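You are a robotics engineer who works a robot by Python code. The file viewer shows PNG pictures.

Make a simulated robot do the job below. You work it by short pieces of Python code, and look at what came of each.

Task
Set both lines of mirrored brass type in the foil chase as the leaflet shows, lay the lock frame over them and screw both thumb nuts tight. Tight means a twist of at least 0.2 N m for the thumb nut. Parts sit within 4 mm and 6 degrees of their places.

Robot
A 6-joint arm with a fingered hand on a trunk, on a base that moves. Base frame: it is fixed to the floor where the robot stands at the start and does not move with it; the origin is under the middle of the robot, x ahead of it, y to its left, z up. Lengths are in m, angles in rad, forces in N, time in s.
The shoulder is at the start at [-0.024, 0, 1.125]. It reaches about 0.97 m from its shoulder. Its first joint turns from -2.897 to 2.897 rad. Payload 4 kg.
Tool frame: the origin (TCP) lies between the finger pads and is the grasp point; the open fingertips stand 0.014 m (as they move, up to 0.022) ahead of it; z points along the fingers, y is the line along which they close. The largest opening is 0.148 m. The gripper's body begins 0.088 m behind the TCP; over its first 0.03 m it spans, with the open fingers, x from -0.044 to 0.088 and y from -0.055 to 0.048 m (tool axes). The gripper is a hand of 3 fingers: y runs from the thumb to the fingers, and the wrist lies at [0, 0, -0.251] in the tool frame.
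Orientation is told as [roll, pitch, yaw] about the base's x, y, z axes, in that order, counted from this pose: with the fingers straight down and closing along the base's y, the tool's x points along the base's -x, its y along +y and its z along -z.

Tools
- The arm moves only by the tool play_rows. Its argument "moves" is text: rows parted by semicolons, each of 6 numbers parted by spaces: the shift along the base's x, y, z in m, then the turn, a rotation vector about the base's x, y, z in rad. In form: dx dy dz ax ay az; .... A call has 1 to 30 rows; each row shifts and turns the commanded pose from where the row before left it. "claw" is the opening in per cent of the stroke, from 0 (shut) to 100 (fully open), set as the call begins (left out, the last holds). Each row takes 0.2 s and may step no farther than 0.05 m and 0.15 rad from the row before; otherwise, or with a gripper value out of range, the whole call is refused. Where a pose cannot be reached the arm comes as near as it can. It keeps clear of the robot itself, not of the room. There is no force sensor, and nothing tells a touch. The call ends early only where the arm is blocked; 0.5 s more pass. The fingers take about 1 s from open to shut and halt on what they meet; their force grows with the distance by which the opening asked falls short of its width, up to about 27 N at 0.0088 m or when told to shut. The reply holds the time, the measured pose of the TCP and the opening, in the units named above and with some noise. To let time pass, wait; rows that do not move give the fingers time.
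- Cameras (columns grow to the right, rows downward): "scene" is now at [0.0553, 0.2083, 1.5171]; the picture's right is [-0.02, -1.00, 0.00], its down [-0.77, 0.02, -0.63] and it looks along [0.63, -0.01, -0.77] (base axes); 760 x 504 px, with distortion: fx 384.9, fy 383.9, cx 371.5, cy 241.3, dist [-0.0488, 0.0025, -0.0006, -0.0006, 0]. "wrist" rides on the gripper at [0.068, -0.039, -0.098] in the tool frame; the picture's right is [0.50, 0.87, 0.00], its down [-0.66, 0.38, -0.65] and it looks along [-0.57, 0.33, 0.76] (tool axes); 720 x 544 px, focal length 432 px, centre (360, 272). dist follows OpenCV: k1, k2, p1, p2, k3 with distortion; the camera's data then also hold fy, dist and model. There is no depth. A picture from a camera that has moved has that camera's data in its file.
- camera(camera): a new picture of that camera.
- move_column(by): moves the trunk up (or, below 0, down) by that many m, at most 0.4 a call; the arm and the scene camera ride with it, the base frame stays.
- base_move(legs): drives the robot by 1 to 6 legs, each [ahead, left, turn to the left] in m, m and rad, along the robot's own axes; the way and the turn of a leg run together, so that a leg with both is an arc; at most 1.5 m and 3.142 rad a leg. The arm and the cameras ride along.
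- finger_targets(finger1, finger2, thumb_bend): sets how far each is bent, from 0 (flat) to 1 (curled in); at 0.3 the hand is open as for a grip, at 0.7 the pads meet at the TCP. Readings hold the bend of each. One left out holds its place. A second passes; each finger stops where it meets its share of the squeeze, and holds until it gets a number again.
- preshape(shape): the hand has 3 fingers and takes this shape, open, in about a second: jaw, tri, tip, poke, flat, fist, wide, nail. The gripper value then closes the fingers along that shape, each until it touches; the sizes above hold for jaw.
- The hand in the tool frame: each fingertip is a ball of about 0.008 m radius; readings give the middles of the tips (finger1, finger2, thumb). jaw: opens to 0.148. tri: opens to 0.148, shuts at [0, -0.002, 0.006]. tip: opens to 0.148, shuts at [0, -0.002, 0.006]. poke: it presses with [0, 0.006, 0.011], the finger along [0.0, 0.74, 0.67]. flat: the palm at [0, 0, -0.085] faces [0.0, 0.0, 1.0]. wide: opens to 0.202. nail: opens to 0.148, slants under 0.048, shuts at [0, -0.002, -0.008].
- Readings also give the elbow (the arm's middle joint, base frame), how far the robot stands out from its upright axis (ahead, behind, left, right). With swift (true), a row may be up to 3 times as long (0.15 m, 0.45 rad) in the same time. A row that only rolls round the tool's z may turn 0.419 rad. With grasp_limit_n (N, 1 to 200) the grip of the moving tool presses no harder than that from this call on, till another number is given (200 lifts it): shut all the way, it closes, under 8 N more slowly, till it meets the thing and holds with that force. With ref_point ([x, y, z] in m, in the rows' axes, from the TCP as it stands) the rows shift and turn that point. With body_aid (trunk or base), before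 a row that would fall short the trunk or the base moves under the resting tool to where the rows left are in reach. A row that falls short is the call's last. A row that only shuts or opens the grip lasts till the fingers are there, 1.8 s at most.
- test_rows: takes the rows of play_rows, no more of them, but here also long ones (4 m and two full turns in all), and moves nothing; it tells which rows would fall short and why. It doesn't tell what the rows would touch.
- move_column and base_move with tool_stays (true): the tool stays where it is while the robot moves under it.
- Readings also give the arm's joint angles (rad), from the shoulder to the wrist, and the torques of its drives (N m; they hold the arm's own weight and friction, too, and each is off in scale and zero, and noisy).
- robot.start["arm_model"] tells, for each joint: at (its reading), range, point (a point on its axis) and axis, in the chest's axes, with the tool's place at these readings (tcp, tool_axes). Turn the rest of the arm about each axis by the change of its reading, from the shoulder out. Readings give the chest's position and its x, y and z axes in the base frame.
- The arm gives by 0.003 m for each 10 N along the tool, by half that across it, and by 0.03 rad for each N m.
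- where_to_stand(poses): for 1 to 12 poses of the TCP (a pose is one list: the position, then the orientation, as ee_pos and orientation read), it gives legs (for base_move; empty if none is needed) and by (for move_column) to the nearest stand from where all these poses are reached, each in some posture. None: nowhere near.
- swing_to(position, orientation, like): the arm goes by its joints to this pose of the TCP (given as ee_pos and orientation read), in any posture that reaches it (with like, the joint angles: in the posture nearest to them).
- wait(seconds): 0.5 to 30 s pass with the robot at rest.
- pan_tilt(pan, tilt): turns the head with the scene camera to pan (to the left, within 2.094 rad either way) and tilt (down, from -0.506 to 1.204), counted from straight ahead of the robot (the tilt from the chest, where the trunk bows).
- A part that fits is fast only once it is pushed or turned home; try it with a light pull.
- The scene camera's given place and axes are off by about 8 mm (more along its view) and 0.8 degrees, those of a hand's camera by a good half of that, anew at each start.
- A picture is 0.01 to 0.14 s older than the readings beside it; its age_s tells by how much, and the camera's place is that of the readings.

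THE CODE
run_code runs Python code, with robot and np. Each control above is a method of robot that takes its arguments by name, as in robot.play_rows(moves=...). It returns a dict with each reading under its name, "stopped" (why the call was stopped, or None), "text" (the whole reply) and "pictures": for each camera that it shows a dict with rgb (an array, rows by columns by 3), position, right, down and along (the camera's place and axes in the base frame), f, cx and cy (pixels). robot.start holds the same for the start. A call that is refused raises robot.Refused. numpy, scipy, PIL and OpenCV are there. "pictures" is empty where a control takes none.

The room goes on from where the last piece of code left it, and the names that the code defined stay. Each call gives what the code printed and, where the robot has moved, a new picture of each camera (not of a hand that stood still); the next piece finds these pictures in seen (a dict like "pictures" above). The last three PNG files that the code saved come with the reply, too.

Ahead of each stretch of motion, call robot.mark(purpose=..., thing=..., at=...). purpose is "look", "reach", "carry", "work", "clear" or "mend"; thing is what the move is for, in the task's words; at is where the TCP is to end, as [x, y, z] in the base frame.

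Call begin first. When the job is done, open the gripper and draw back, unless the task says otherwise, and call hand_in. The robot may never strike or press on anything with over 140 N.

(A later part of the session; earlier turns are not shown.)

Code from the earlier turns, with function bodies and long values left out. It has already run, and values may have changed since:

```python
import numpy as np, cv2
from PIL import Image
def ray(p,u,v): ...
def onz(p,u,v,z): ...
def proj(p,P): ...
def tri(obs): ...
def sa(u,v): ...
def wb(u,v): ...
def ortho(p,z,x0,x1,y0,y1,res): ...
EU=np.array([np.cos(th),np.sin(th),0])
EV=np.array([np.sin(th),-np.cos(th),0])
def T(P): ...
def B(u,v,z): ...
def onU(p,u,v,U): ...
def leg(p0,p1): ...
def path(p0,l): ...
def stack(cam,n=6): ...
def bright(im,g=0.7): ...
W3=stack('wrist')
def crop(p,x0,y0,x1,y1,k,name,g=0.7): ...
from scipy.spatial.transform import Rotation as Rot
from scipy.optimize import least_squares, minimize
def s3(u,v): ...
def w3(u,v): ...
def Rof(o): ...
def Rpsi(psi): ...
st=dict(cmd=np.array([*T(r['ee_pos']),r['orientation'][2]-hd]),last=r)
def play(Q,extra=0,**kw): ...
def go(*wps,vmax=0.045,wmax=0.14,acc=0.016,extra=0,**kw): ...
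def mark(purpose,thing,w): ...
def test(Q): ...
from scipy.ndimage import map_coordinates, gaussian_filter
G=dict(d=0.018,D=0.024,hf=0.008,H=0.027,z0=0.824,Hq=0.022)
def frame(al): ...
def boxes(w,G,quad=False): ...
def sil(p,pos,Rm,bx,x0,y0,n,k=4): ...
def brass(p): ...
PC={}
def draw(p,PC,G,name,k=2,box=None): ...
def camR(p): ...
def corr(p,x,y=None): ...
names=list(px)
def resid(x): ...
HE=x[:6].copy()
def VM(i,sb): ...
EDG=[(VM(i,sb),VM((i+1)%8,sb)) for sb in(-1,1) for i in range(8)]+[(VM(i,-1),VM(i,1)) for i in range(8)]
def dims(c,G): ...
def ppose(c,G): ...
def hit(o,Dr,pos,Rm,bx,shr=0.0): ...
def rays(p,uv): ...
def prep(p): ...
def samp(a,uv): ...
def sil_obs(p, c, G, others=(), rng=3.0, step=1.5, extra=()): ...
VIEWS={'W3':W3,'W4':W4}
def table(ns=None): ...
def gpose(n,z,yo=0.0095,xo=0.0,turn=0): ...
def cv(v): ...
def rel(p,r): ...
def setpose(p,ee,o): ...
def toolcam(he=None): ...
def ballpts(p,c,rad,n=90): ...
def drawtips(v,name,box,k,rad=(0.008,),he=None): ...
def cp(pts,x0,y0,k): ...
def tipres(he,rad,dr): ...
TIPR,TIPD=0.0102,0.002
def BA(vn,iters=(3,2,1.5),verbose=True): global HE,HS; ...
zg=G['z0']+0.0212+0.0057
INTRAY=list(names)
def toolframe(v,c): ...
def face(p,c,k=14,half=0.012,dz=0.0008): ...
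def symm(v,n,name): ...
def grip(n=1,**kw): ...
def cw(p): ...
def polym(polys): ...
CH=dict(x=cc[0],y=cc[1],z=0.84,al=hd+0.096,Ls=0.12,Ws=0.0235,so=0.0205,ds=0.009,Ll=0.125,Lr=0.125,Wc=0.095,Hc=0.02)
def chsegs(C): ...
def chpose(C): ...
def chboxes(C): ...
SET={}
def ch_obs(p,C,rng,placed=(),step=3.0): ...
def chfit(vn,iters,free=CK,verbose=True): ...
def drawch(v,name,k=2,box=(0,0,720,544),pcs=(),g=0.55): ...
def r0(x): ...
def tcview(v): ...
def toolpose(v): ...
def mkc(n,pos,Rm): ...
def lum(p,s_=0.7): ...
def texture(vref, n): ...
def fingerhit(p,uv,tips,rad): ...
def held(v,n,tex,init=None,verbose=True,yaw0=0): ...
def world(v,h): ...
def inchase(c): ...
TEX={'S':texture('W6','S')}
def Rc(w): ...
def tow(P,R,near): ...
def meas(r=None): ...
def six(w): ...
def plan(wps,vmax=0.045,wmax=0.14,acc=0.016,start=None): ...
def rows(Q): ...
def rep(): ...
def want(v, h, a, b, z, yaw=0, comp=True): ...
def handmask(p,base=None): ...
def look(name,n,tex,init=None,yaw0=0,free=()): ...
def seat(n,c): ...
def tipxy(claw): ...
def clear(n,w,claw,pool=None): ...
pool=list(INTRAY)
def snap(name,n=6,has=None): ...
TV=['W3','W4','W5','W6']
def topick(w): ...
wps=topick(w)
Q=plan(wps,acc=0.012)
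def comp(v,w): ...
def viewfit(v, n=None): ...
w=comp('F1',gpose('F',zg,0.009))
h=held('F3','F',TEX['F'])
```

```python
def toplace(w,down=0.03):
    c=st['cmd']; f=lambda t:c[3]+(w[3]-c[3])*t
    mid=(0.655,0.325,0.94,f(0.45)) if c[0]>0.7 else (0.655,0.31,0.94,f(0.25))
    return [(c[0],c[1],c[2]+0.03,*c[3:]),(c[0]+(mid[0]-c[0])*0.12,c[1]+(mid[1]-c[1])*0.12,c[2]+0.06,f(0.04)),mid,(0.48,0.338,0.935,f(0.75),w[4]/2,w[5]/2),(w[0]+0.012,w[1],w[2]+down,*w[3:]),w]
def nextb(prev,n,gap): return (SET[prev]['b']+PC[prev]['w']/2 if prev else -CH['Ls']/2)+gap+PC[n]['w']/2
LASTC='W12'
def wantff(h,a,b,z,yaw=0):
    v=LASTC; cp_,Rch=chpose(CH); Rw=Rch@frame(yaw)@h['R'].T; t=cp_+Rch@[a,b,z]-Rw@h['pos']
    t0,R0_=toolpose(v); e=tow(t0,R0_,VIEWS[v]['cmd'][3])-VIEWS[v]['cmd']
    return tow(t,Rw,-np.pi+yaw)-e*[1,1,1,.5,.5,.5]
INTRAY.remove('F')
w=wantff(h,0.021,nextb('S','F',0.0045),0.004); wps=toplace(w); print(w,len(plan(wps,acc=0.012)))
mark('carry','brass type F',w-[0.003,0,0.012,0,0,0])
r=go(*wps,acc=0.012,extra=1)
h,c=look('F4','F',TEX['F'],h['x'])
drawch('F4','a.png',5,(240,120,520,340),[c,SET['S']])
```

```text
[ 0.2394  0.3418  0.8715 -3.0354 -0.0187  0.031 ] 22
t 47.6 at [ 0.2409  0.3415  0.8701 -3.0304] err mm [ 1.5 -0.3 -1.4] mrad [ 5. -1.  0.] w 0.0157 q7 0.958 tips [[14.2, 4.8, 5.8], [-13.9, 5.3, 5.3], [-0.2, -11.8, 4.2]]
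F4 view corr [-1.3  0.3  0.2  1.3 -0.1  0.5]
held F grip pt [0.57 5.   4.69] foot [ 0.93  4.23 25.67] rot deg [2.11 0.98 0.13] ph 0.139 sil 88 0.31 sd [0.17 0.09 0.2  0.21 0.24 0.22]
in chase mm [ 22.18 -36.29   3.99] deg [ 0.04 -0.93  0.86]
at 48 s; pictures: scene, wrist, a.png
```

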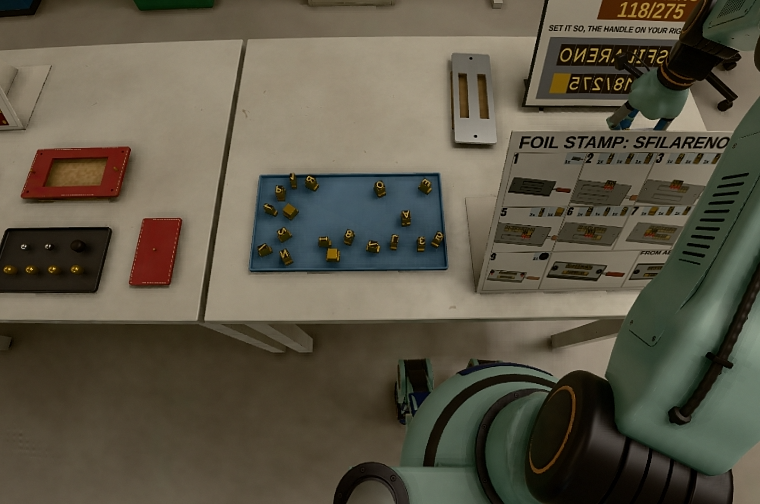

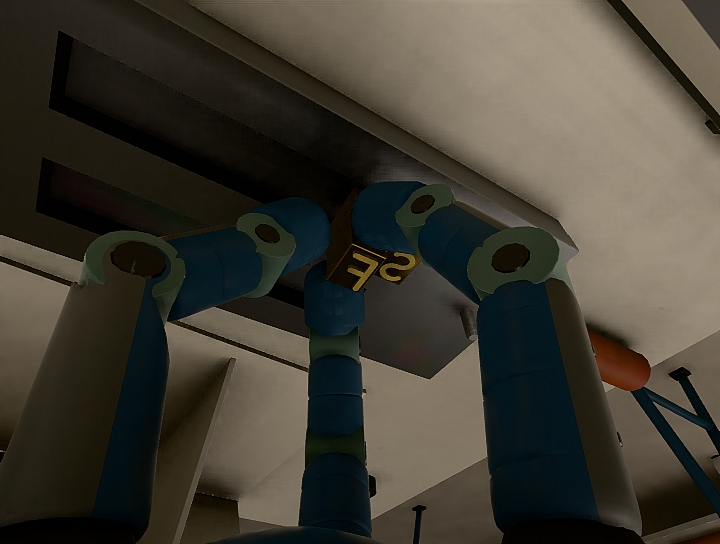

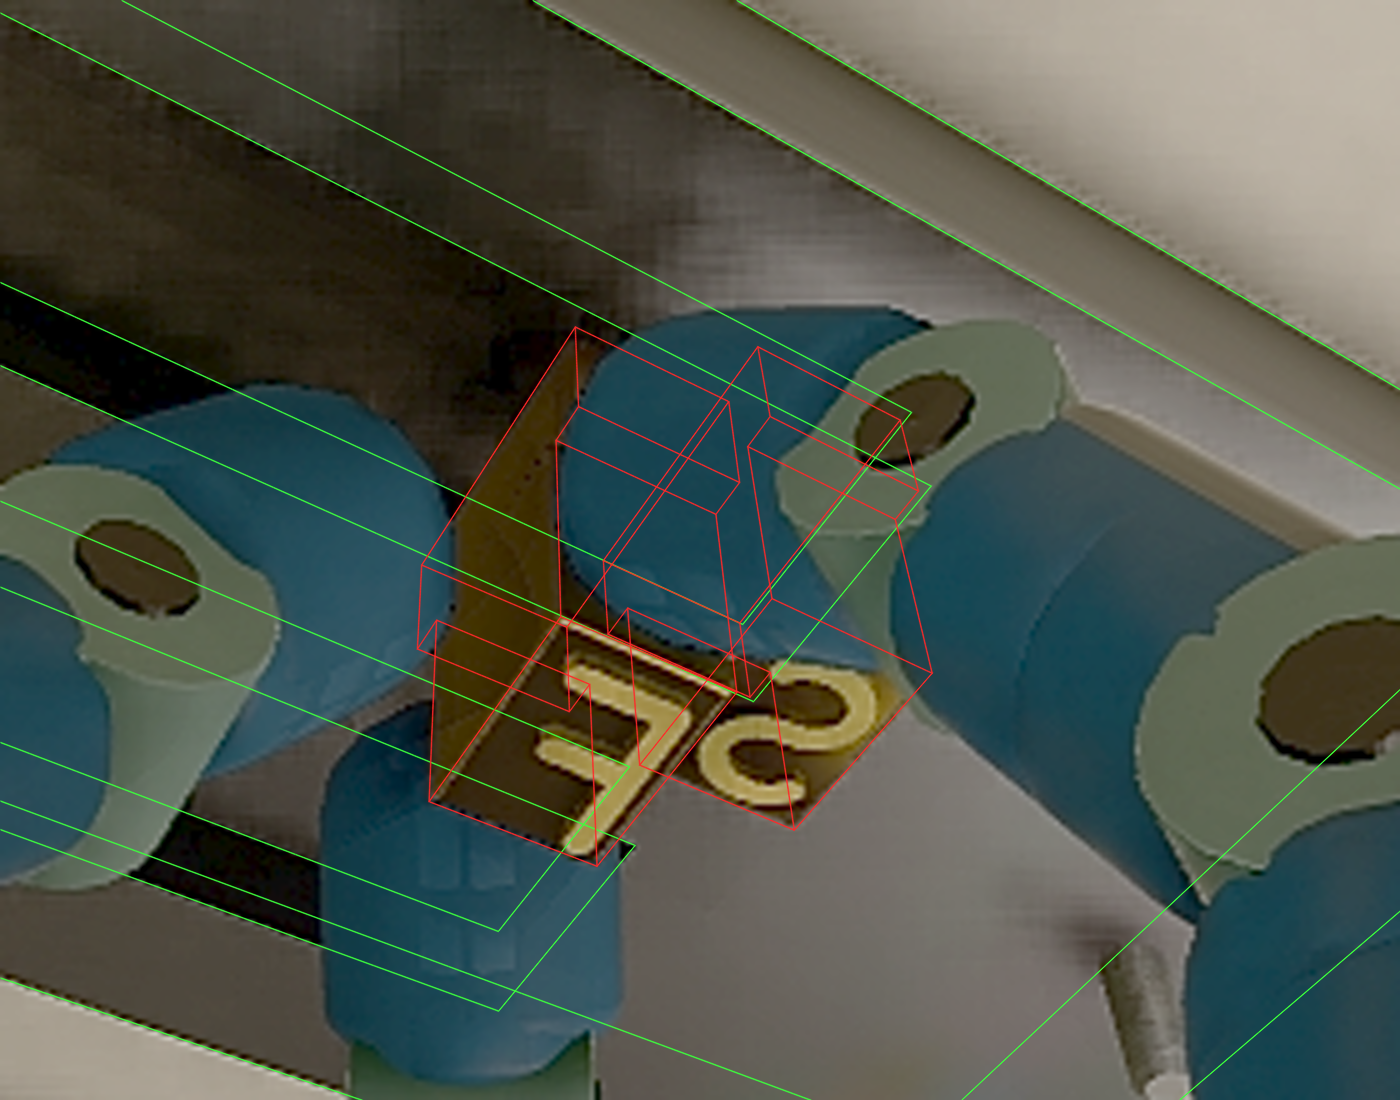

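```python
def shift(va,vb,h):
    p=tcview(va); dm=dims(PC[h['n']],G); H=dm[3]
    uv=proj(p,np.array([[sa*dm[0]/2,sb*dm[4]/2,H] for sa,sb in((1,1),(1,-1),(-1,-1),(-1,1))])@h['R'].T+h['pos'])
    m=np.zeros((544,720),np.uint8); cv2.fillConvexPoly(m,np.round(uv).astype(np.int32),1)
    a=lum(VIEWS[va]);b=lum(VIEWS[vb]); ys,xs=np.nonzero(m); P=np.stack([xs,ys],1).astype(float); c0=P.mean(0); ra=a[ys,xs]; ra=(ra-ra.mean())/ra.std()
    def res(x):
        q=P+x[:2]+(P-c0)@np.array([[x[2],x[3]],[-x[3],x[2]]]); v=map_coordinates(b,[q[:,1],q[:,0]],order=3); return (v-v.mean())/v.std()-ra
    return least_squares(res,np.zeros(4),x_scale=[1,1,.02,.02],diff_step=None,jac='3-point',method='trf').x
h3=held('F3','F',TEX['F']); 
def shift(va,vb,h):
    p=tcview(va); dm=dims(PC[h['n']],G); H=dm[3]
    uv=proj(p,np.array([[sa*dm[0]/2,sb*dm[4]/2,H] for sa,sb in((1,1),(1,-1),(-1,-1),(-1,1))])@h['R'].T+h['pos'])
    m=np.zeros((544,720),np.uint8); cv2.fillConvexPoly(m,np.round(uv).astype(np.int32),1)
    a=lum(VIEWS[va]).astype(float);b=lum(VIEWS[vb]).astype(float)[180:360,280:440]; ys,xs=np.nonzero(m); P=np.stack([xs,ys],1).astype(float); c0=P.mean(0); ra=a[ys,xs]; ra=(ra-ra.mean())/ra.std()
    def res(x):
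        q=P+x[:2]+(P-c0)@np.array([[x[2],x[3]],[-x[3],x[2]]])-[280,180]; v=map_coordinates(b,[q[:,1],q[:,0]],order=3); return (v-v.mean())/v.std()-ra
    return least_squares(res,np.zeros(4),x_scale=[1,1,.02,.02]).x
print(shift('F3','F4',h3)); hS=held('W9','S',TEX['S']); print(shift('W9','W10',hS),shift('W9','W11',hS))
def pair(vs,hs,name,box=(310,175,410,305),k=7):
    x0,y0,x1,y1=box; out=[]
    for v,h in zip(vs,hs):
        p=tcview(v); im=cv2.resize(bright(p['rgb'][y0:y1,x0:x1],0.4),None,fx=k,fy=k,interpolation=cv2.INTER_CUBIC); dm=dims(PC[h['n']],G)
        for A_,B_ in EDG:
            uv=(proj(p,np.array([A_@dm,B_@dm])@h['R'].T+h['pos'])-[x0,y0]+.5)*k-.5; cv2.polylines(im,[np.round(uv*16).astype(np.int32)],False,(255,40,40),1,cv2.LINE_AA,4)
        if h['o'] is not None:
            for u in (h['o'][2]-[x0,y0]+.5)*k: cv2.circle(im,tuple(np.round(u).astype(int)),2,(0,255,0),-1)
        out.append(im)
    Image.fromarray(np.hstack(out)).save(name)
pair(['F3','F4'],[h3,h],'a.png')
```

```text
held F grip pt [0.06 5.23 5.08] foot [ 0.09  4.48 26.06] rot deg [2.07 0.08 0.65] ph 0.113 sil 137 0.24 sd [0.13 0.07 0.17 0.12 0.19 0.2 ]
[-0.0323 -0.2328 -0.0037 -0.0099]
held S grip pt [-1.13  6.53  5.4 ] foot [-1.49  5.15 26.35] rot deg [ 3.77 -0.98 -0.09] ph 0.165 sil 127 0.14 sd [0.14 0.07 0.17 0.14 0.19 0.24]
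[ 0.344   0.3162 -0.0024 -0.0011] [ 0.4341  0.2502 -0.0024 -0.0029]
at 48 s; pictures: a.png
```

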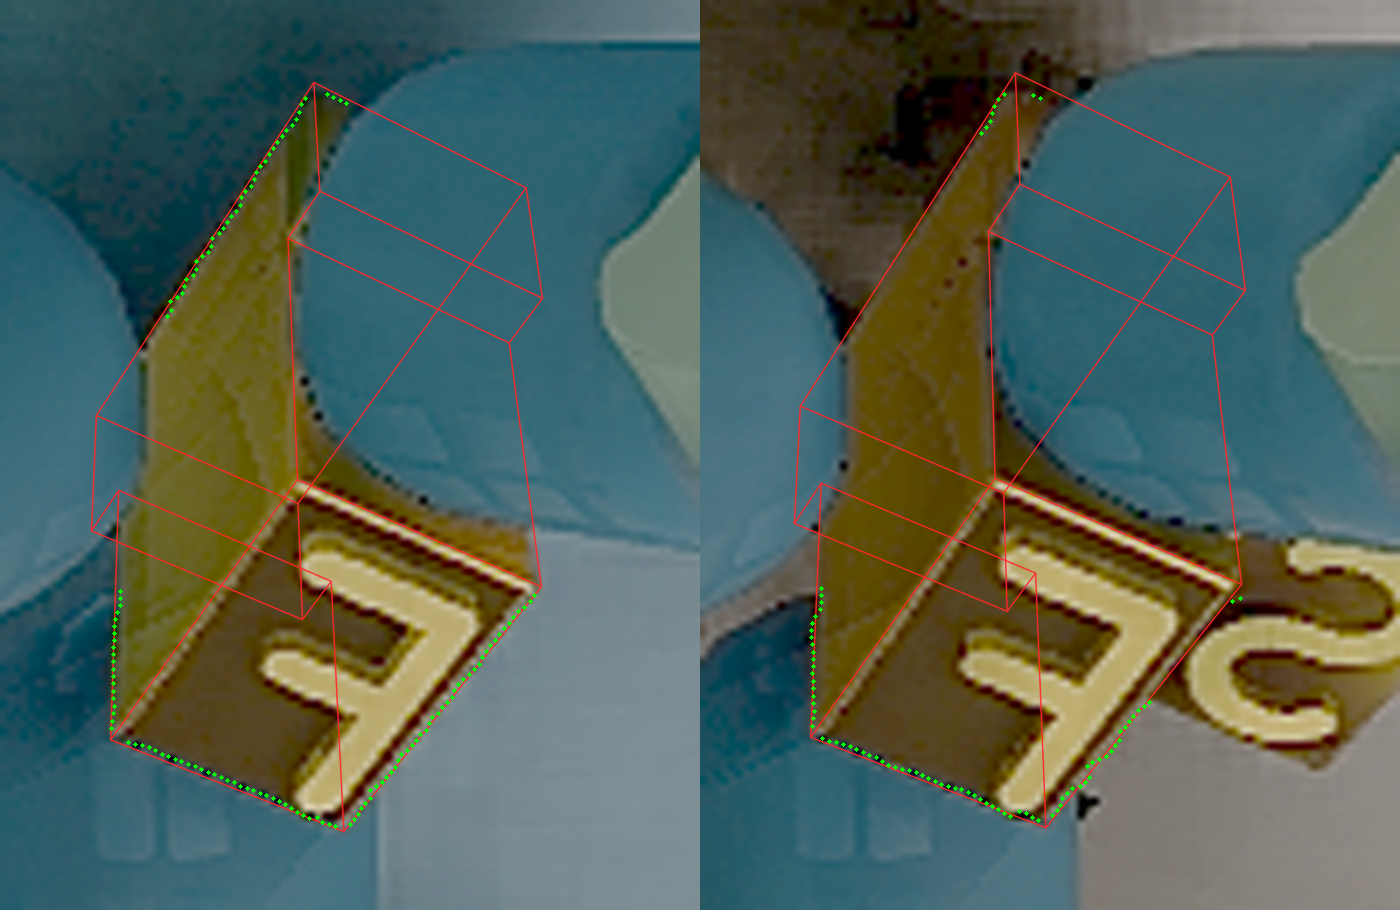

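```python
import inspect
def held(v,n,tex,init=None,verbose=True,yaw0=0,prior=False):
    p=tcview(v); Y=lum(p); top,ref=tex; tips=VIEWS[v]['read']['fingertips']
    Rb=np.diag([1.,-1,-1])@frame(yaw0)
    def pose(x): Rm=Rot.from_rotvec(x[3:6]).as_matrix()@Rb; return x[:3]+Rm@[0,0,-0.021],Rm
    def ph(x,Yi,rf):
        pos,Rm=pose(x); a=samp(Yi,proj(p,top@Rm.T+pos)[:,None])[:,0].astype(float); a-=a.mean(); b=rf-rf.mean(); return a/a.std()-b/b.std()
    x=np.r_[0,0.005,0.005,0,0,0] if init is None else init.copy()
    if init is None and not PC[n]['q']:
        best=min(((np.mean(ph(np.r_[a,b,x[2],0,0,c],Y,ref)**2),a,b,c) for a in np.arange(-.004,.0041,.0005) for b in np.arange(-.001,.012,.0005) for c in(-.1,0,.1)))
        x[0],x[1],x[5]=best[1:]
    wph=0.0 if PC[n]['q'] else 0.8; ps=np.r_[0.00012,0.0006,0.0002,np.radians([1.2,0.15,0.8])]
    t_,Rw=toolpose(v); oth=[]
    for c2 in VIEWS[v].get('placed',[]):
        p2,R2=ppose(c2,G); oth.append(dict(x=0,y=0,al=0,w=c2['w'],q=c2['q'],R=Rw.T@R2)); oth[-1]['x'],oth[-1]['y'],oth[-1]['z']=Rw.T@(p2-t_)
    for rng in(0,3,2,1.5,1.5):
        o=None
        if rng:
            pos,Rm=pose(x); o=sil_obs(p,mkc(n,pos,Rm),G,oth,rng,step=1.0)
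            if o is not None:
                X=(o[0]@dims(PC[n],G))@Rm.T+pos; dep=np.linalg.norm(X-p['position'],axis=1); uv=proj(p,X)
                ok=~(fingerhit(p,uv,tips,0.0108)<dep); o=[a[ok] for a in o]
        def parts(x):
            pos,Rm=pose(x); e=np.zeros(0)
            if o is not None and len(o[0]): e=((proj(p,(o[0]@dims(PC[n],G))@Rm.T+pos)-o[2])*o[1]).sum(1)+G['bias']
            return ph(x,Y,ref),e
        x0=x.copy()
        def res(x):
            a,e=parts(x); e=e/0.35; e=np.sign(e)*np.sqrt(2*np.log1p(e*e/2))*0.6; a=a/0.3; a=np.sign(a)*np.sqrt(2*np.log1p(a*a/2))*0.3
            pr=(x-init)/ps if prior else np.r_[(x[:3]-x0[:3])/0.002,x[3:5]/(0.1 if rng else 0.02),x[5]/0.2]
            return np.r_[a*wph,e,pr]
        def jac(x):
            h=np.r_[[5e-5]*3,[4e-3]*3]; return np.stack([(res(x+np.eye(6)[i]*h[i])-res(x-np.eye(6)[i]*h[i]))/(2*h[i]) for i in range(6)],1)
        so=least_squares(res,x,jac,x_scale=np.r_[[1e-3]*3,[.05]*3],max_nfev=25); x=so.x
    a,e=parts(x); pos,Rm=pose(x)
    if verbose: print('held',n,'grip pt',np.round(x[:3]*1000,2),'foot',np.round(pos*1000,2),'rot deg',np.round(np.degrees(x[3:]),2),'ph %.3f'%np.sqrt(np.mean(a**2)),'sil',len(e),np.round(np.median(np.abs(e)),2) if len(e) else None)
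    return dict(x=x,pos=pos,R=Rm,n=n,o=o,v=v,yaw0=yaw0)
def look(name,h0,prior=True,init=None):
    n=h0['n']; p=snap(name,has=[]); p['mask']=handmask(p); p['sig']=(0.0007,0.002); p['placed']=list(SET.values())
    chfit([name],(6,2.5,1.5),free=[],verbose=False); print(name,'view corr',np.round(p['y']*1000,1),'shift px',np.round(shift(h0['v'],name,h0),2))
    h=held(name,n,TEX[n],h0['x'] if init is None else init,yaw0=h0['yaw0'],prior=prior); c=world(name,h); a,b=inchase(c); print('in chase mm',np.round(a*1000,2),'deg',np.round(np.degrees(b),2)); return h,c
h0=held('F3','F',TEX['F']); h=held('F4','F',TEX['F'],h0['x'],prior=True); print(inchase(world('F4',h)))
w=want('F4',h,0.021,nextb('S','F',0.002),0.0012); r=go(w,extra=1)
h,c=look('F5',h0)
```

```text
held F grip pt [0.07 5.22 5.06] foot [ 0.11  4.46 26.05] rot deg [2.08 0.09 0.68] ph 0.114 sil 137 0.24
held F grip pt [0.1  5.19 5.16] foot [ 0.17  4.39 26.14] rot deg [2.19 0.18 0.27] ph 0.135 sil 84 0.39
(array([ 0.0214, -0.0365,  0.0035]), array([ 0.002 , -0.0023,  0.0123]))
t 48.3 at [ 0.2378  0.3426  0.8689 -3.0454] err mm [ 1.2  0.9 -0.3] mrad [ 2. -1. -3.] w 0.0157 q7 0.967 tips [[14.2, 4.8, 5.8], [-13.9, 5.3, 5.3], [-0.2, -11.8, 4.2]]
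F5 view corr [-1.7  1.6 -0.9 -0.5  0.3  1.2] shift px [-0.03 -0.24 -0.   -0.01]
held F grip pt [0.1  5.2  5.15] foot [ 0.17  4.42 26.13] rot deg [2.11 0.17 0.3 ] ph 0.135 sil 95 0.29
in chase mm [ 20.92 -39.44   1.22] deg [ 0.01 -0.13 -0.14]
at 48 s; pictures: scene, wrist
```

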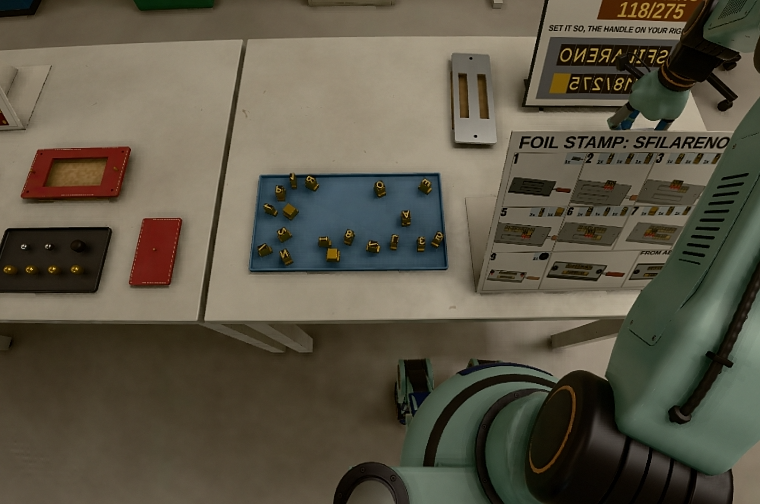

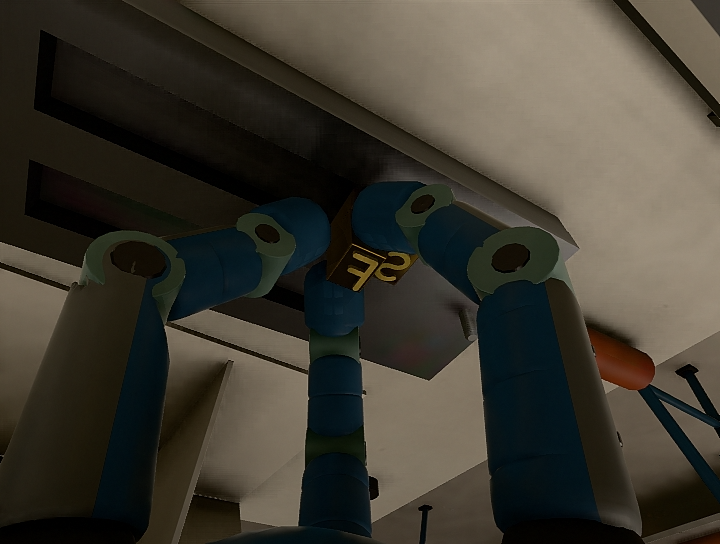

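```python
def insert(name,h0,h,c,a,b,z=-0.0085,claw=21):
    global LASTC
    n=h0['n']; p,_=inchase(c); _,Rch=chpose(CH); d=Rch@[np.clip(a-p[0],-.0005,.0005),np.clip(b-p[1],-.0007,.0007),0]
    w1=st['cmd'].copy(); w1[:2]+=[d@EU,d@EV]; w1[2]-=0.0003; w2=w1.copy(); w2[2]=st['cmd'][2]+z-p[2]
    Q=np.array([st['cmd'],w1]+[w1+(w2-w1)*t for t in(0.25,0.65,1)]); play(Q); rep()
    h,c=look(name+'i',h0); p,rv=inchase(c); sh=shift(h0['v'],name+'i',h0)
    if p[2]>z+0.002 or np.hypot(*sh[:2])>2.5: print('NOT IN'); return h,c
    mark('clear',THING[n],st['cmd']); grip(claw=claw)
    h,c=look(name+'r',h0,False,h['x']+[0,0.002,0.002,0,0,0]); seat(n,c); LASTC=name+'i'
    drawch(name+'r','a.png',4,(220,120,560,380),list(SET.values())); return h,c
THING={n:'brass type '+dict(one_a='1',one_b='1',eight='8',slash='/',two='2',seven='7',five='5',Qa='blank quad',Qb='blank quad').get(n,n) for n in names}
h,c=insert('F6',h0,h,c,0.021,nextb('S','F',0.0019),claw=20)
```

```text
t 49.4 at [ 0.2366  0.3415  0.8585 -3.0454] err mm [-0.  -0.3 -1. ] mrad [ 2. -1. -3.] w 0.0159 q7 0.967 tips [[14.2, 4.8, 5.8], [-13.9, 5.3, 5.3], [-0.2, -11.8, 4.2]]
F6i view corr [-0.2  1.1 -0.4 -0.3  0.5  1.4] shift px [-0.08 -0.35 -0.   -0.01]
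held F grip pt [0.12 5.19 5.17] foot [ 0.18  4.44 26.16] rot deg [2.05 0.16 0.36] ph 0.140 sil 80 0.24
in chase mm [ 20.82 -39.59  -8.67] deg [-0.05 -0.11 -0.19]
t 50.4 at [ 0.2366  0.3414  0.8588 -3.0454] err mm [ 0.  -0.4 -0.7] mrad [ 2. -1. -3.] w 0.0296 q7 0.967 tips [[19.8, 12.3, 5.7], [-20.4, 11.4, 6.3], [-0.3, -21.7, 6.0]]
tips [[0.0198, 0.0123, 0.0057], [-0.0204, 0.0114, 0.0063], [-0.0003, -0.0217, 0.006]] [0.62, 0.62, 0.63] None
F6r view corr [-0.2  1.1 -0.4 -1.   0.5  1.4] shift px [ 4.01 -1.33 -0.01 -0.  ]
held F grip pt [-0.08  6.71  6.66] foot [-0.13  5.95 27.65] rot deg [ 2.07 -0.14  0.06] ph 0.135 sil 41 0.11
in chase mm [ 20.49 -41.15  -9.78] deg [-0.05  0.16  0.1 ]
at 50 s; pictures: scene, wrist, a.png
```

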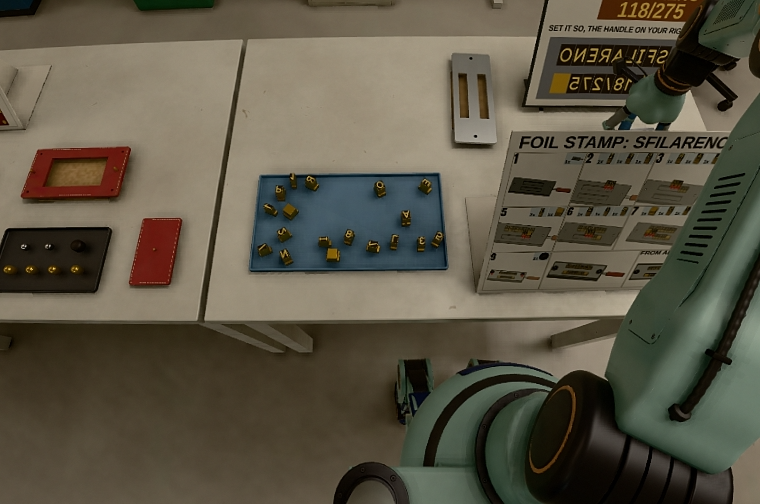

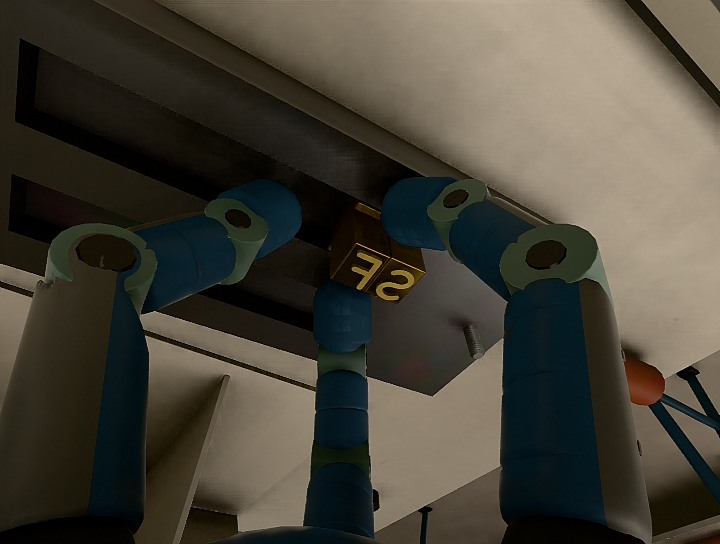

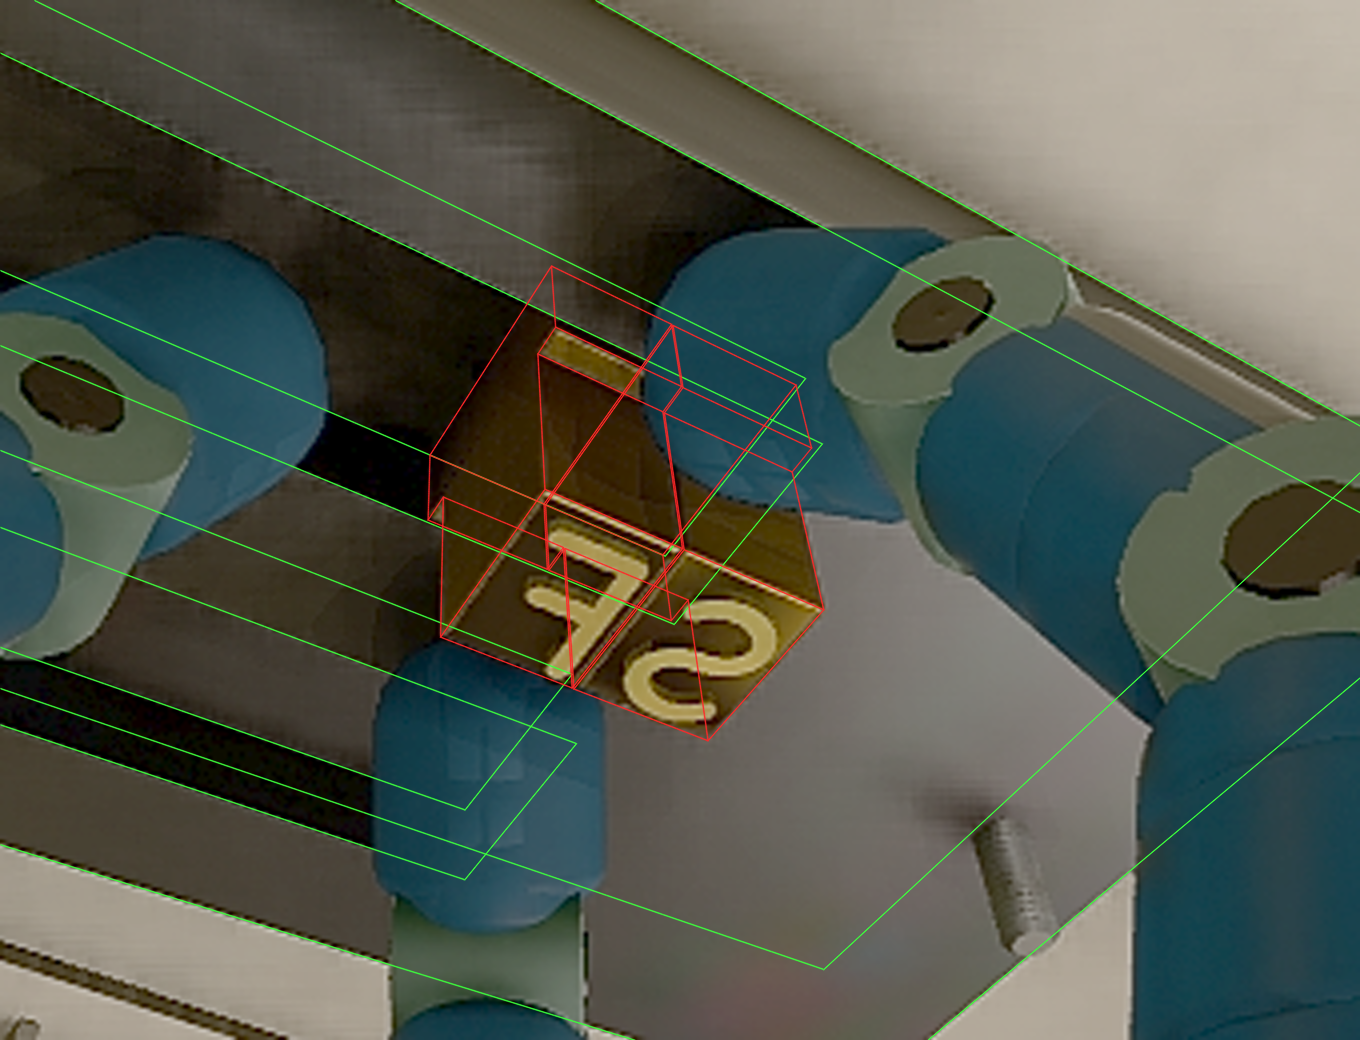

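```python
def topick(w):
    c=st['cmd']; f=lambda t:c[3]+(w[3]-c[3])*t
    mid=(0.67,0.335,0.935,f(0.6)) if w[0]>0.7 else (0.675,0.325,0.935,f(0.72))
    return [(c[0],c[1],c[2]+0.024,*c[3:]),(c[0]+0.035,c[1]+0.008,c[2]+0.052,f(0.04),c[4]/2,c[5]/2),(0.49,0.36,0.935,f(0.33)),mid,(w[0]+(mid[0]-w[0])*0.1,w[1]+(mid[1]-w[1])*0.1,w[2]+0.028,f(0.97)),w]
def toplace(w,down=0.03):
    c=st['cmd']; f=lambda t:c[3]+(w[3]-c[3])*t
    mid=(0.67,0.335,0.94,f(0.42)) if c[0]>0.7 else (0.675,0.325,0.94,f(0.28))
    return [(c[0],c[1],c[2]+0.03,*c[3:]),(c[0]+(mid[0]-c[0])*0.1,c[1]+(mid[1]-c[1])*0.1,c[2]+0.06,f(0.03)),mid,(0.49,0.36,0.935,f(0.72),w[4]/2,w[5]/2),(w[0]+0.01,w[1],w[2]+down,*w[3:]),w]
def travel(wps,extra=0,**kw):
    wm=0.14
    while len(plan(wps,acc=0.012,wmax=wm))-1+extra>30: wm+=0.01
    Q=plan(wps,acc=0.012,wmax=wm); t=robot.test_rows(moves='; '.join(rows(Q)))['text']
    if not t.startswith('every row'): print(t); raise RuntimeError('reach')
    if wm>0.145: kw['swift']=True
    print('rows',len(Q)-1,'wmax',round(wm,2)); r=play(Q,extra,**kw); rep(); return r
PC['I']['al']+=np.pi
w=gpose('I',zg+0.024,0.0095); print(w,clear('I',gpose('I',zg,0.0095),20))
mark('reach',THING['I'],gpose('I',zg,0.0095))
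r=travel(topick(w))
snap('I1'); TV.append('I1'); BA(TV,(6,2.5,1.5)); table(['I','Qb','eight']); print(clear('I',gpose('I',zg,0.0095),20))
draw(cv('I1'),{k:PC[k] for k in INTRAY},G,'a.png',2)
```

```text
[0.8294 0.1248 0.8745 1.6039] ['3.0 Qb', '20.8 Qb', '35.3 eight']
rows 29 wmax 0.19
t 56.6 at [0.8297 0.1247 0.8743 1.6088] err mm [ 0.3 -0.1 -0.2] mrad [5. 2. 2.] w 0.0296 q7 -2.257 tips [[20.5, 11.3, 6.2], [-20.4, 11.4, 6.3], [-0.3, -21.7, 6.0]]
n 4804 mad px 0.197 HE [ 0.0056 -0.0004 -0.0073  0.0026  0.0048  0.0062] sd [0.0004 0.0005 0.0007 0.0006 0.0017 0.0019] cam [ 0.075  -0.0369 -0.1032]
{'d': 0.01681, 'D': 0.02268, 'hf': 0.00959, 'H': 0.02777, 'z0': 0.82353, 'Hq': 0.02163, 'bias': -0.36794} sd z0 0.0008
W3 [-1.9  0.8 -1.9  0.1  0.6  0.4] 317 0.22
W4 [ 0.2  0.   0.2 -0.7 -0.   1.4] 1071 0.19
W5 [ 0.8  0.2  0.3 -0.2  1.1 -0.7] 765 0.19
W6 [-0.5 -0.1  0.  -0.  -1.2 -1.4] 795 0.18
F1 [-0.4 -0.2  0.2  0.9  0.4  0.4] 1203 0.22
I1 [ 0.2  0.1 -0.5  0.3  0.3  0.2] 653 0.19
I      [0.8286 0.1152] al 272.2 w 9.14
Qb     [0.8124 0.0904] al 87.6 w 18.46
eight  [0.7834 0.1251] al -20.4 w 12.53
['3.2 Qb', '20.8 Qb', '35.4 eight']
at 57 s; pictures: scene, wrist, a.png
```

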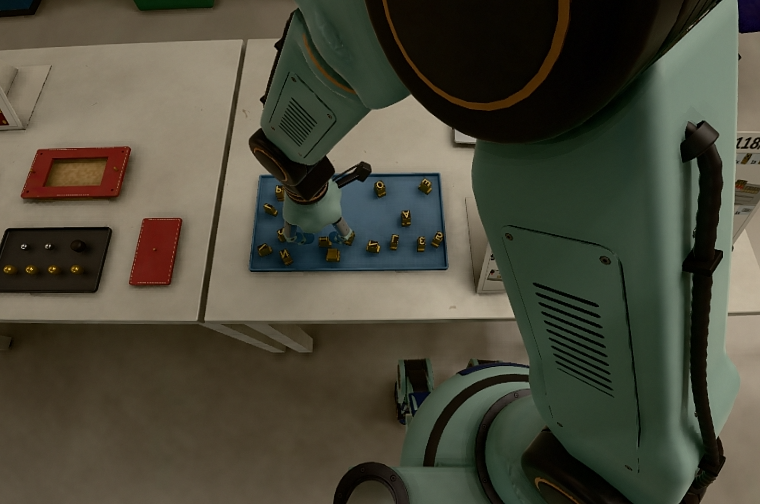

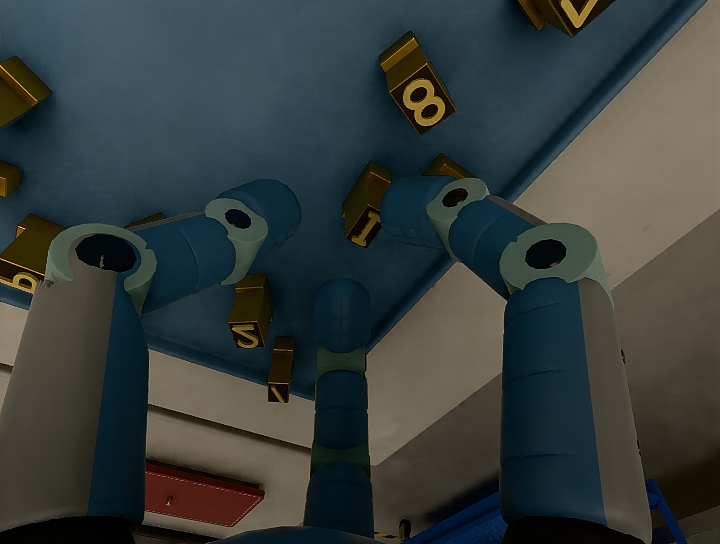

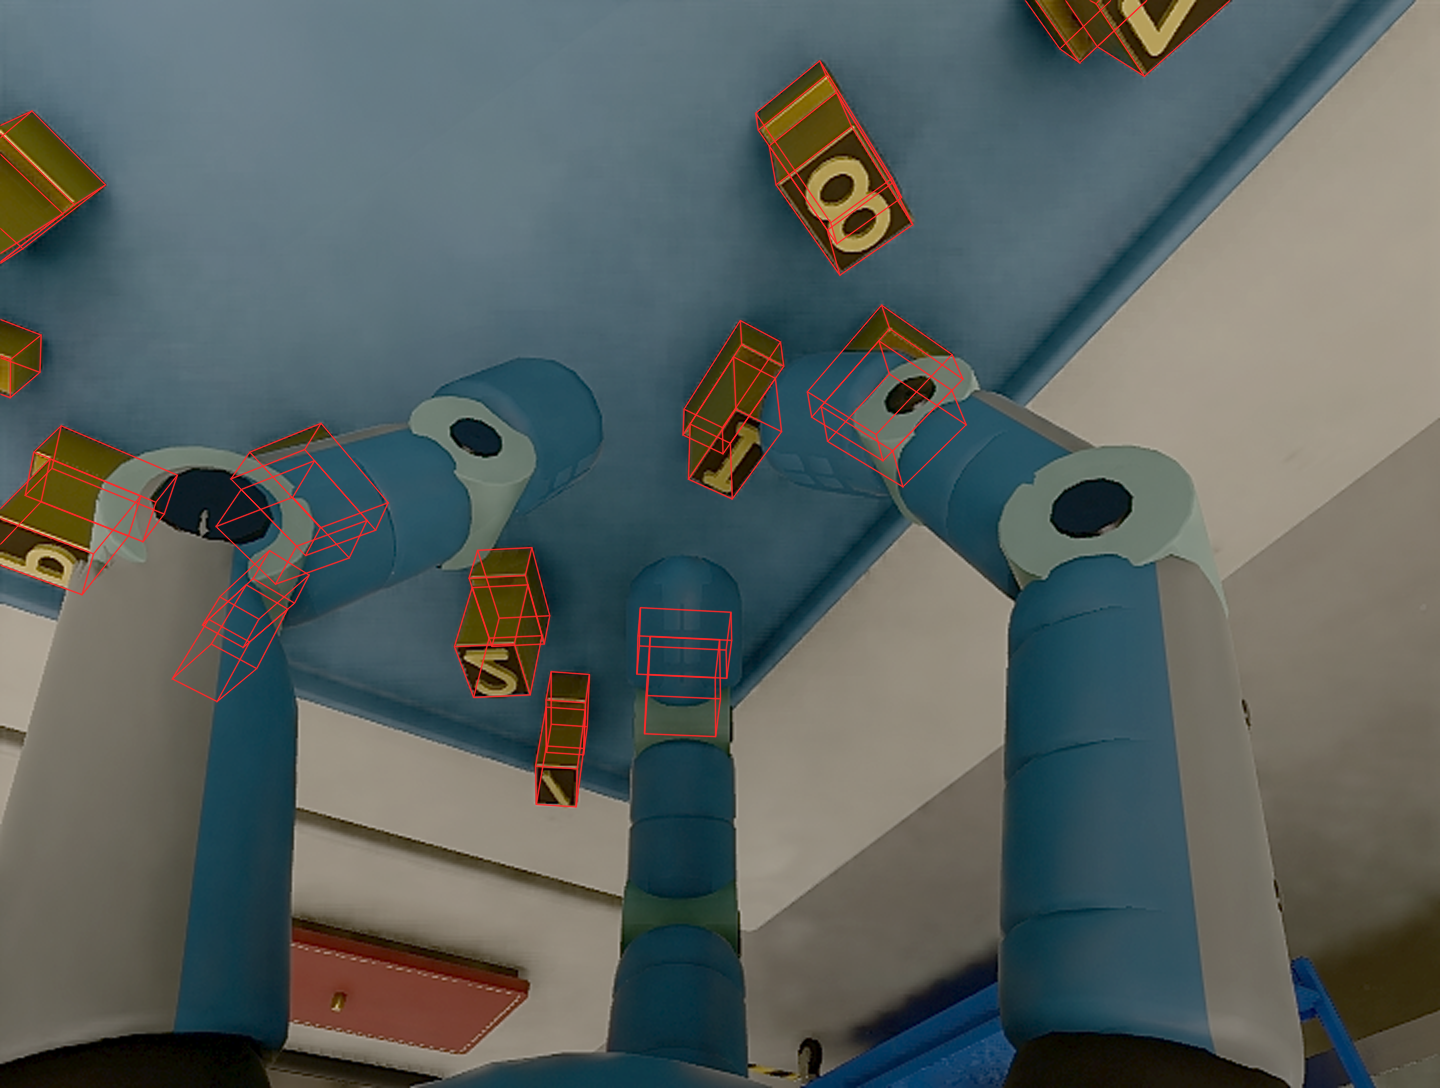

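```python
symm('I1','eight','b.png')
def pick(n,hv,z=None,yo=0.0095,xo=0.0,turn=0,force=5,claw=8):
    w=comp(hv,gpose(n,z or zg,yo,xo,turn)); go(w,acc=0.012)
    snap(n+'2'); viewfit(n+'2',n); TEX[n]=texture(n+'2',n)
    a,b=toolframe(n+'2',PC[n])
    if abs(a[0]-xo)>0.0015 or abs(a[1]-yo)>0.0015: print('OFF'); return None
    grip(claw=claw,grasp_limit_n=force)
    snap(n+'3'); h=held(n+'3',n,TEX[n],yaw0=turn); pair([n+'3'],[h],'a.png'); return h
h0=pick('I','I1')
```

```text
t 57.7 at [0.8292 0.1244 0.8505 1.6078] err mm [ 0.8 -0.5 -0.8] mrad [4. 3. 4.] w 0.0296 q7 -2.243 tips [[20.5, 11.3, 6.2], [-20.4, 11.4, 6.3], [-0.3, -21.7, 6.0]]
I2 corr [-0.3 -0.4  0.5  1.   0.3 -0.2] I n 132 mad 0.21 in tool [-0.2  9.3 27.5] yaw -0.1
t 59.0 at [0.8293 0.1243 0.8502 1.6078] err mm [ 0.9 -0.5 -1.1] mrad [4. 4. 2.] w 0.0155 q7 -2.243 tips [[15.3, 7.1, 4.3], [-13.4, 4.7, 4.8], [0.4, -8.9, 3.5]]
tips [[0.0153, 0.0071, 0.0043], [-0.0134, 0.0047, 0.0048], [0.0004, -0.0089, 0.0035]] [0.66, 0.67, 0.67] None
held I grip pt [0.81 5.61 4.86] foot [ 0.97  5.   25.85] rot deg [1.69 0.42 2.35] ph 0.130 sil 122 0.14
at 59 s; pictures: scene, wrist, b.png, a.png
```

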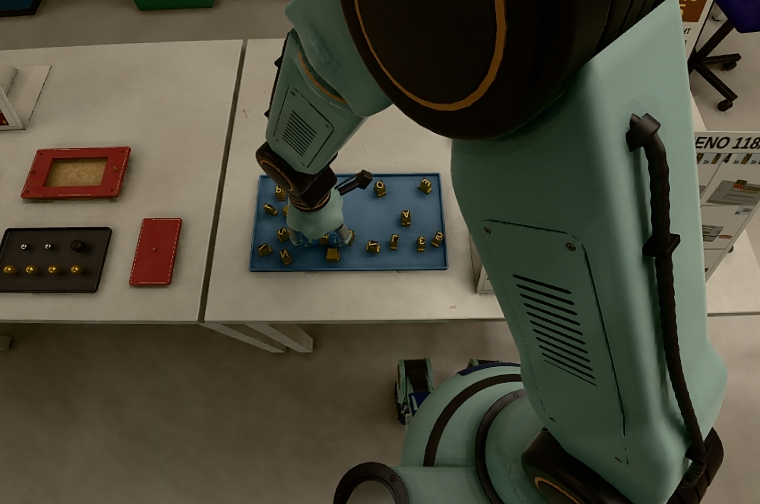

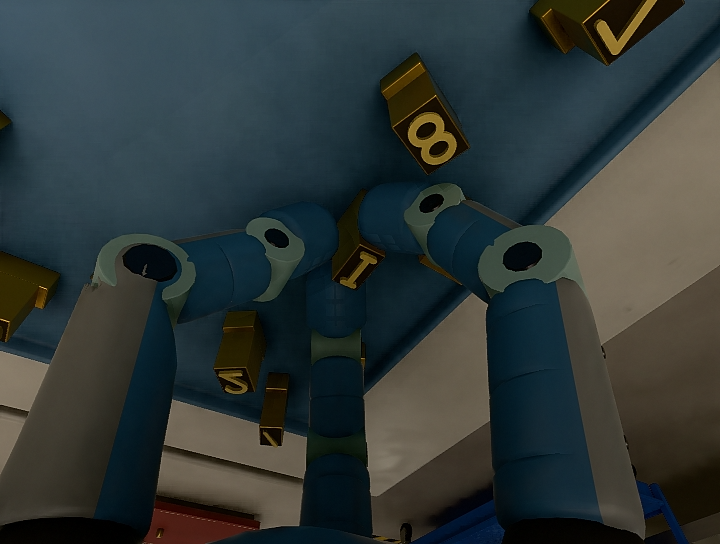

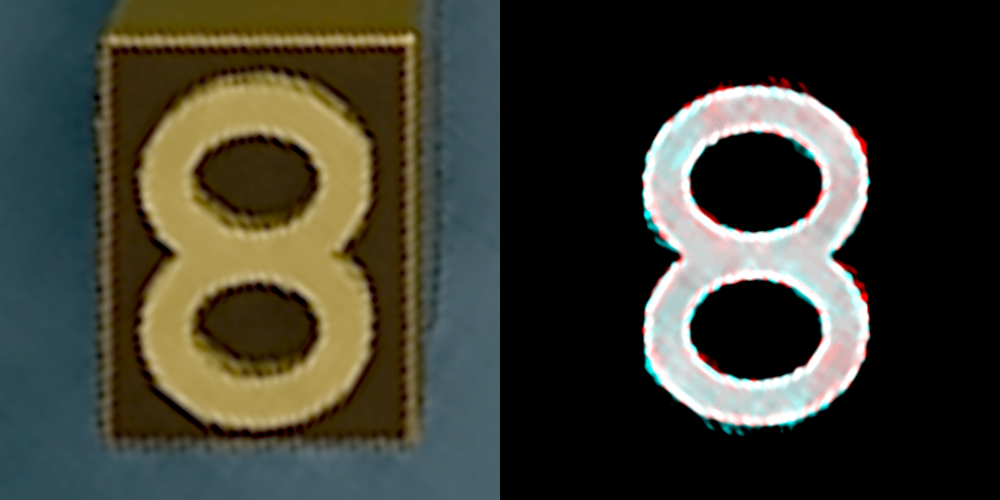

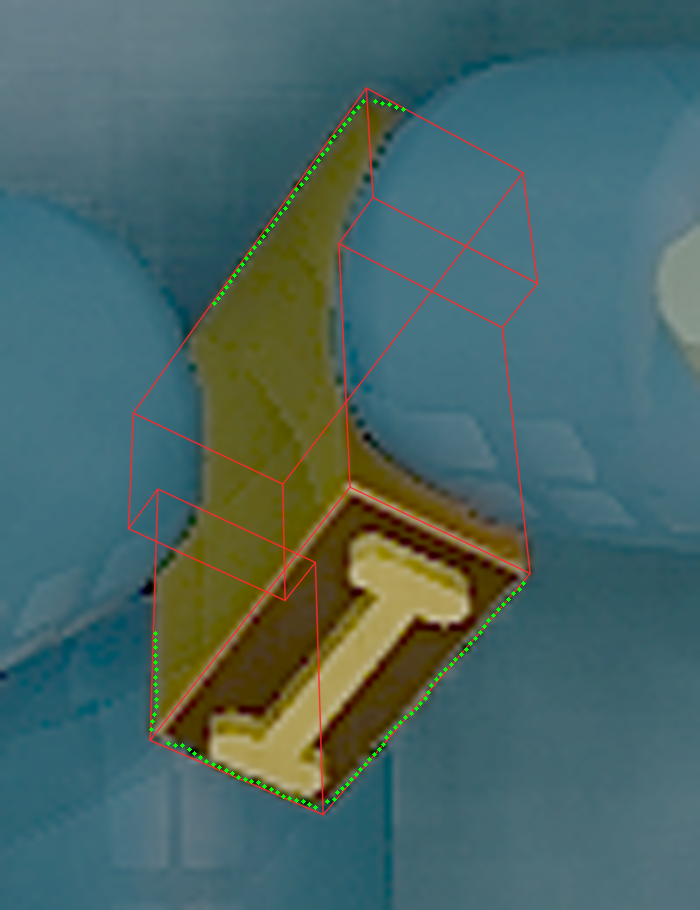

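```python
def carry(h0,a,prev,gap1=0.005,gap2=0.003,z1=0.004,yaw=0):
    n=h0['n']; INTRAY.remove(n)
    w=wantff(h0,a,nextb(prev,n,gap1),z1,yaw); mark('carry',THING[n],w-[0.002,0,z1+0.0085,0,0,0])
    travel(toplace(w),extra=1)
    h,c=look(n+'4',h0); sh=shift(h0['v'],n+'4',h0)
    if np.hypot(*sh[:2])>2 or abs(sh[3])>0.03: print('SHIFTED'); pair([h0['v'],n+'4'],[h0,h],'a.png'); return h,c
    go(want(n+'4',h,a,nextb(prev,n,gap2),0.0012,yaw),extra=1)
    h,c=look(n+'5',h0); print('target b',nextb(prev,n,gap2)); pair([h0['v'],n+'5'],[h0,h],'a.png'); return h,c
h,c=carry(h0,0.021,'F')
```

```text
rows 29 wmax 0.2
t 65.1 at [ 0.2516  0.3404  0.8699 -3.0043] err mm [ 0.7  0.6 -2. ] mrad [ 4.  0. -2.] w 0.015 q7 0.944 tips [[14.3, 6.5, 5.4], [-13.4, 4.7, 4.8], [0.4, -8.9, 3.5]]
I4 view corr [-1.1  1.5  0.6  0.6  0.3 -0.8] shift px [-0.62 -0.43 -0.01  0.01]
held I grip pt [0.8  5.29 5.  ] foot [ 1.01  4.41 25.99] rot deg [2.42 0.52 2.71] ph 0.299 sil 59 0.2
in chase mm [ 21.26 -24.8    3.86] deg [ 0.81 -0.05 -0.32]
t 65.8 at [ 0.2495  0.3403  0.8685 -2.9971] err mm [ 1.   0.6 -0.6] mrad [ 5. -1.  3.] w 0.015 q7 0.953 tips [[14.3, 6.5, 5.4], [-13.4, 4.7, 4.8], [0.4, -8.9, 3.5]]
I5 view corr [-1.   1.2  0.   0.  -1.3  1.2] shift px [-0.62 -0.41 -0.01  0.01]
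held I grip pt [0.78 5.38 5.02] foot [ 0.98  4.75 26.01] rot deg [1.75 0.53 2.8 ] ph 0.311 sil 65 0.19
in chase mm [ 21.27 -27.74   1.93] deg [-0.9  -0.03  0.12]
target b -0.02750545034269497
at 66 s; pictures: scene, wrist, a.png
```

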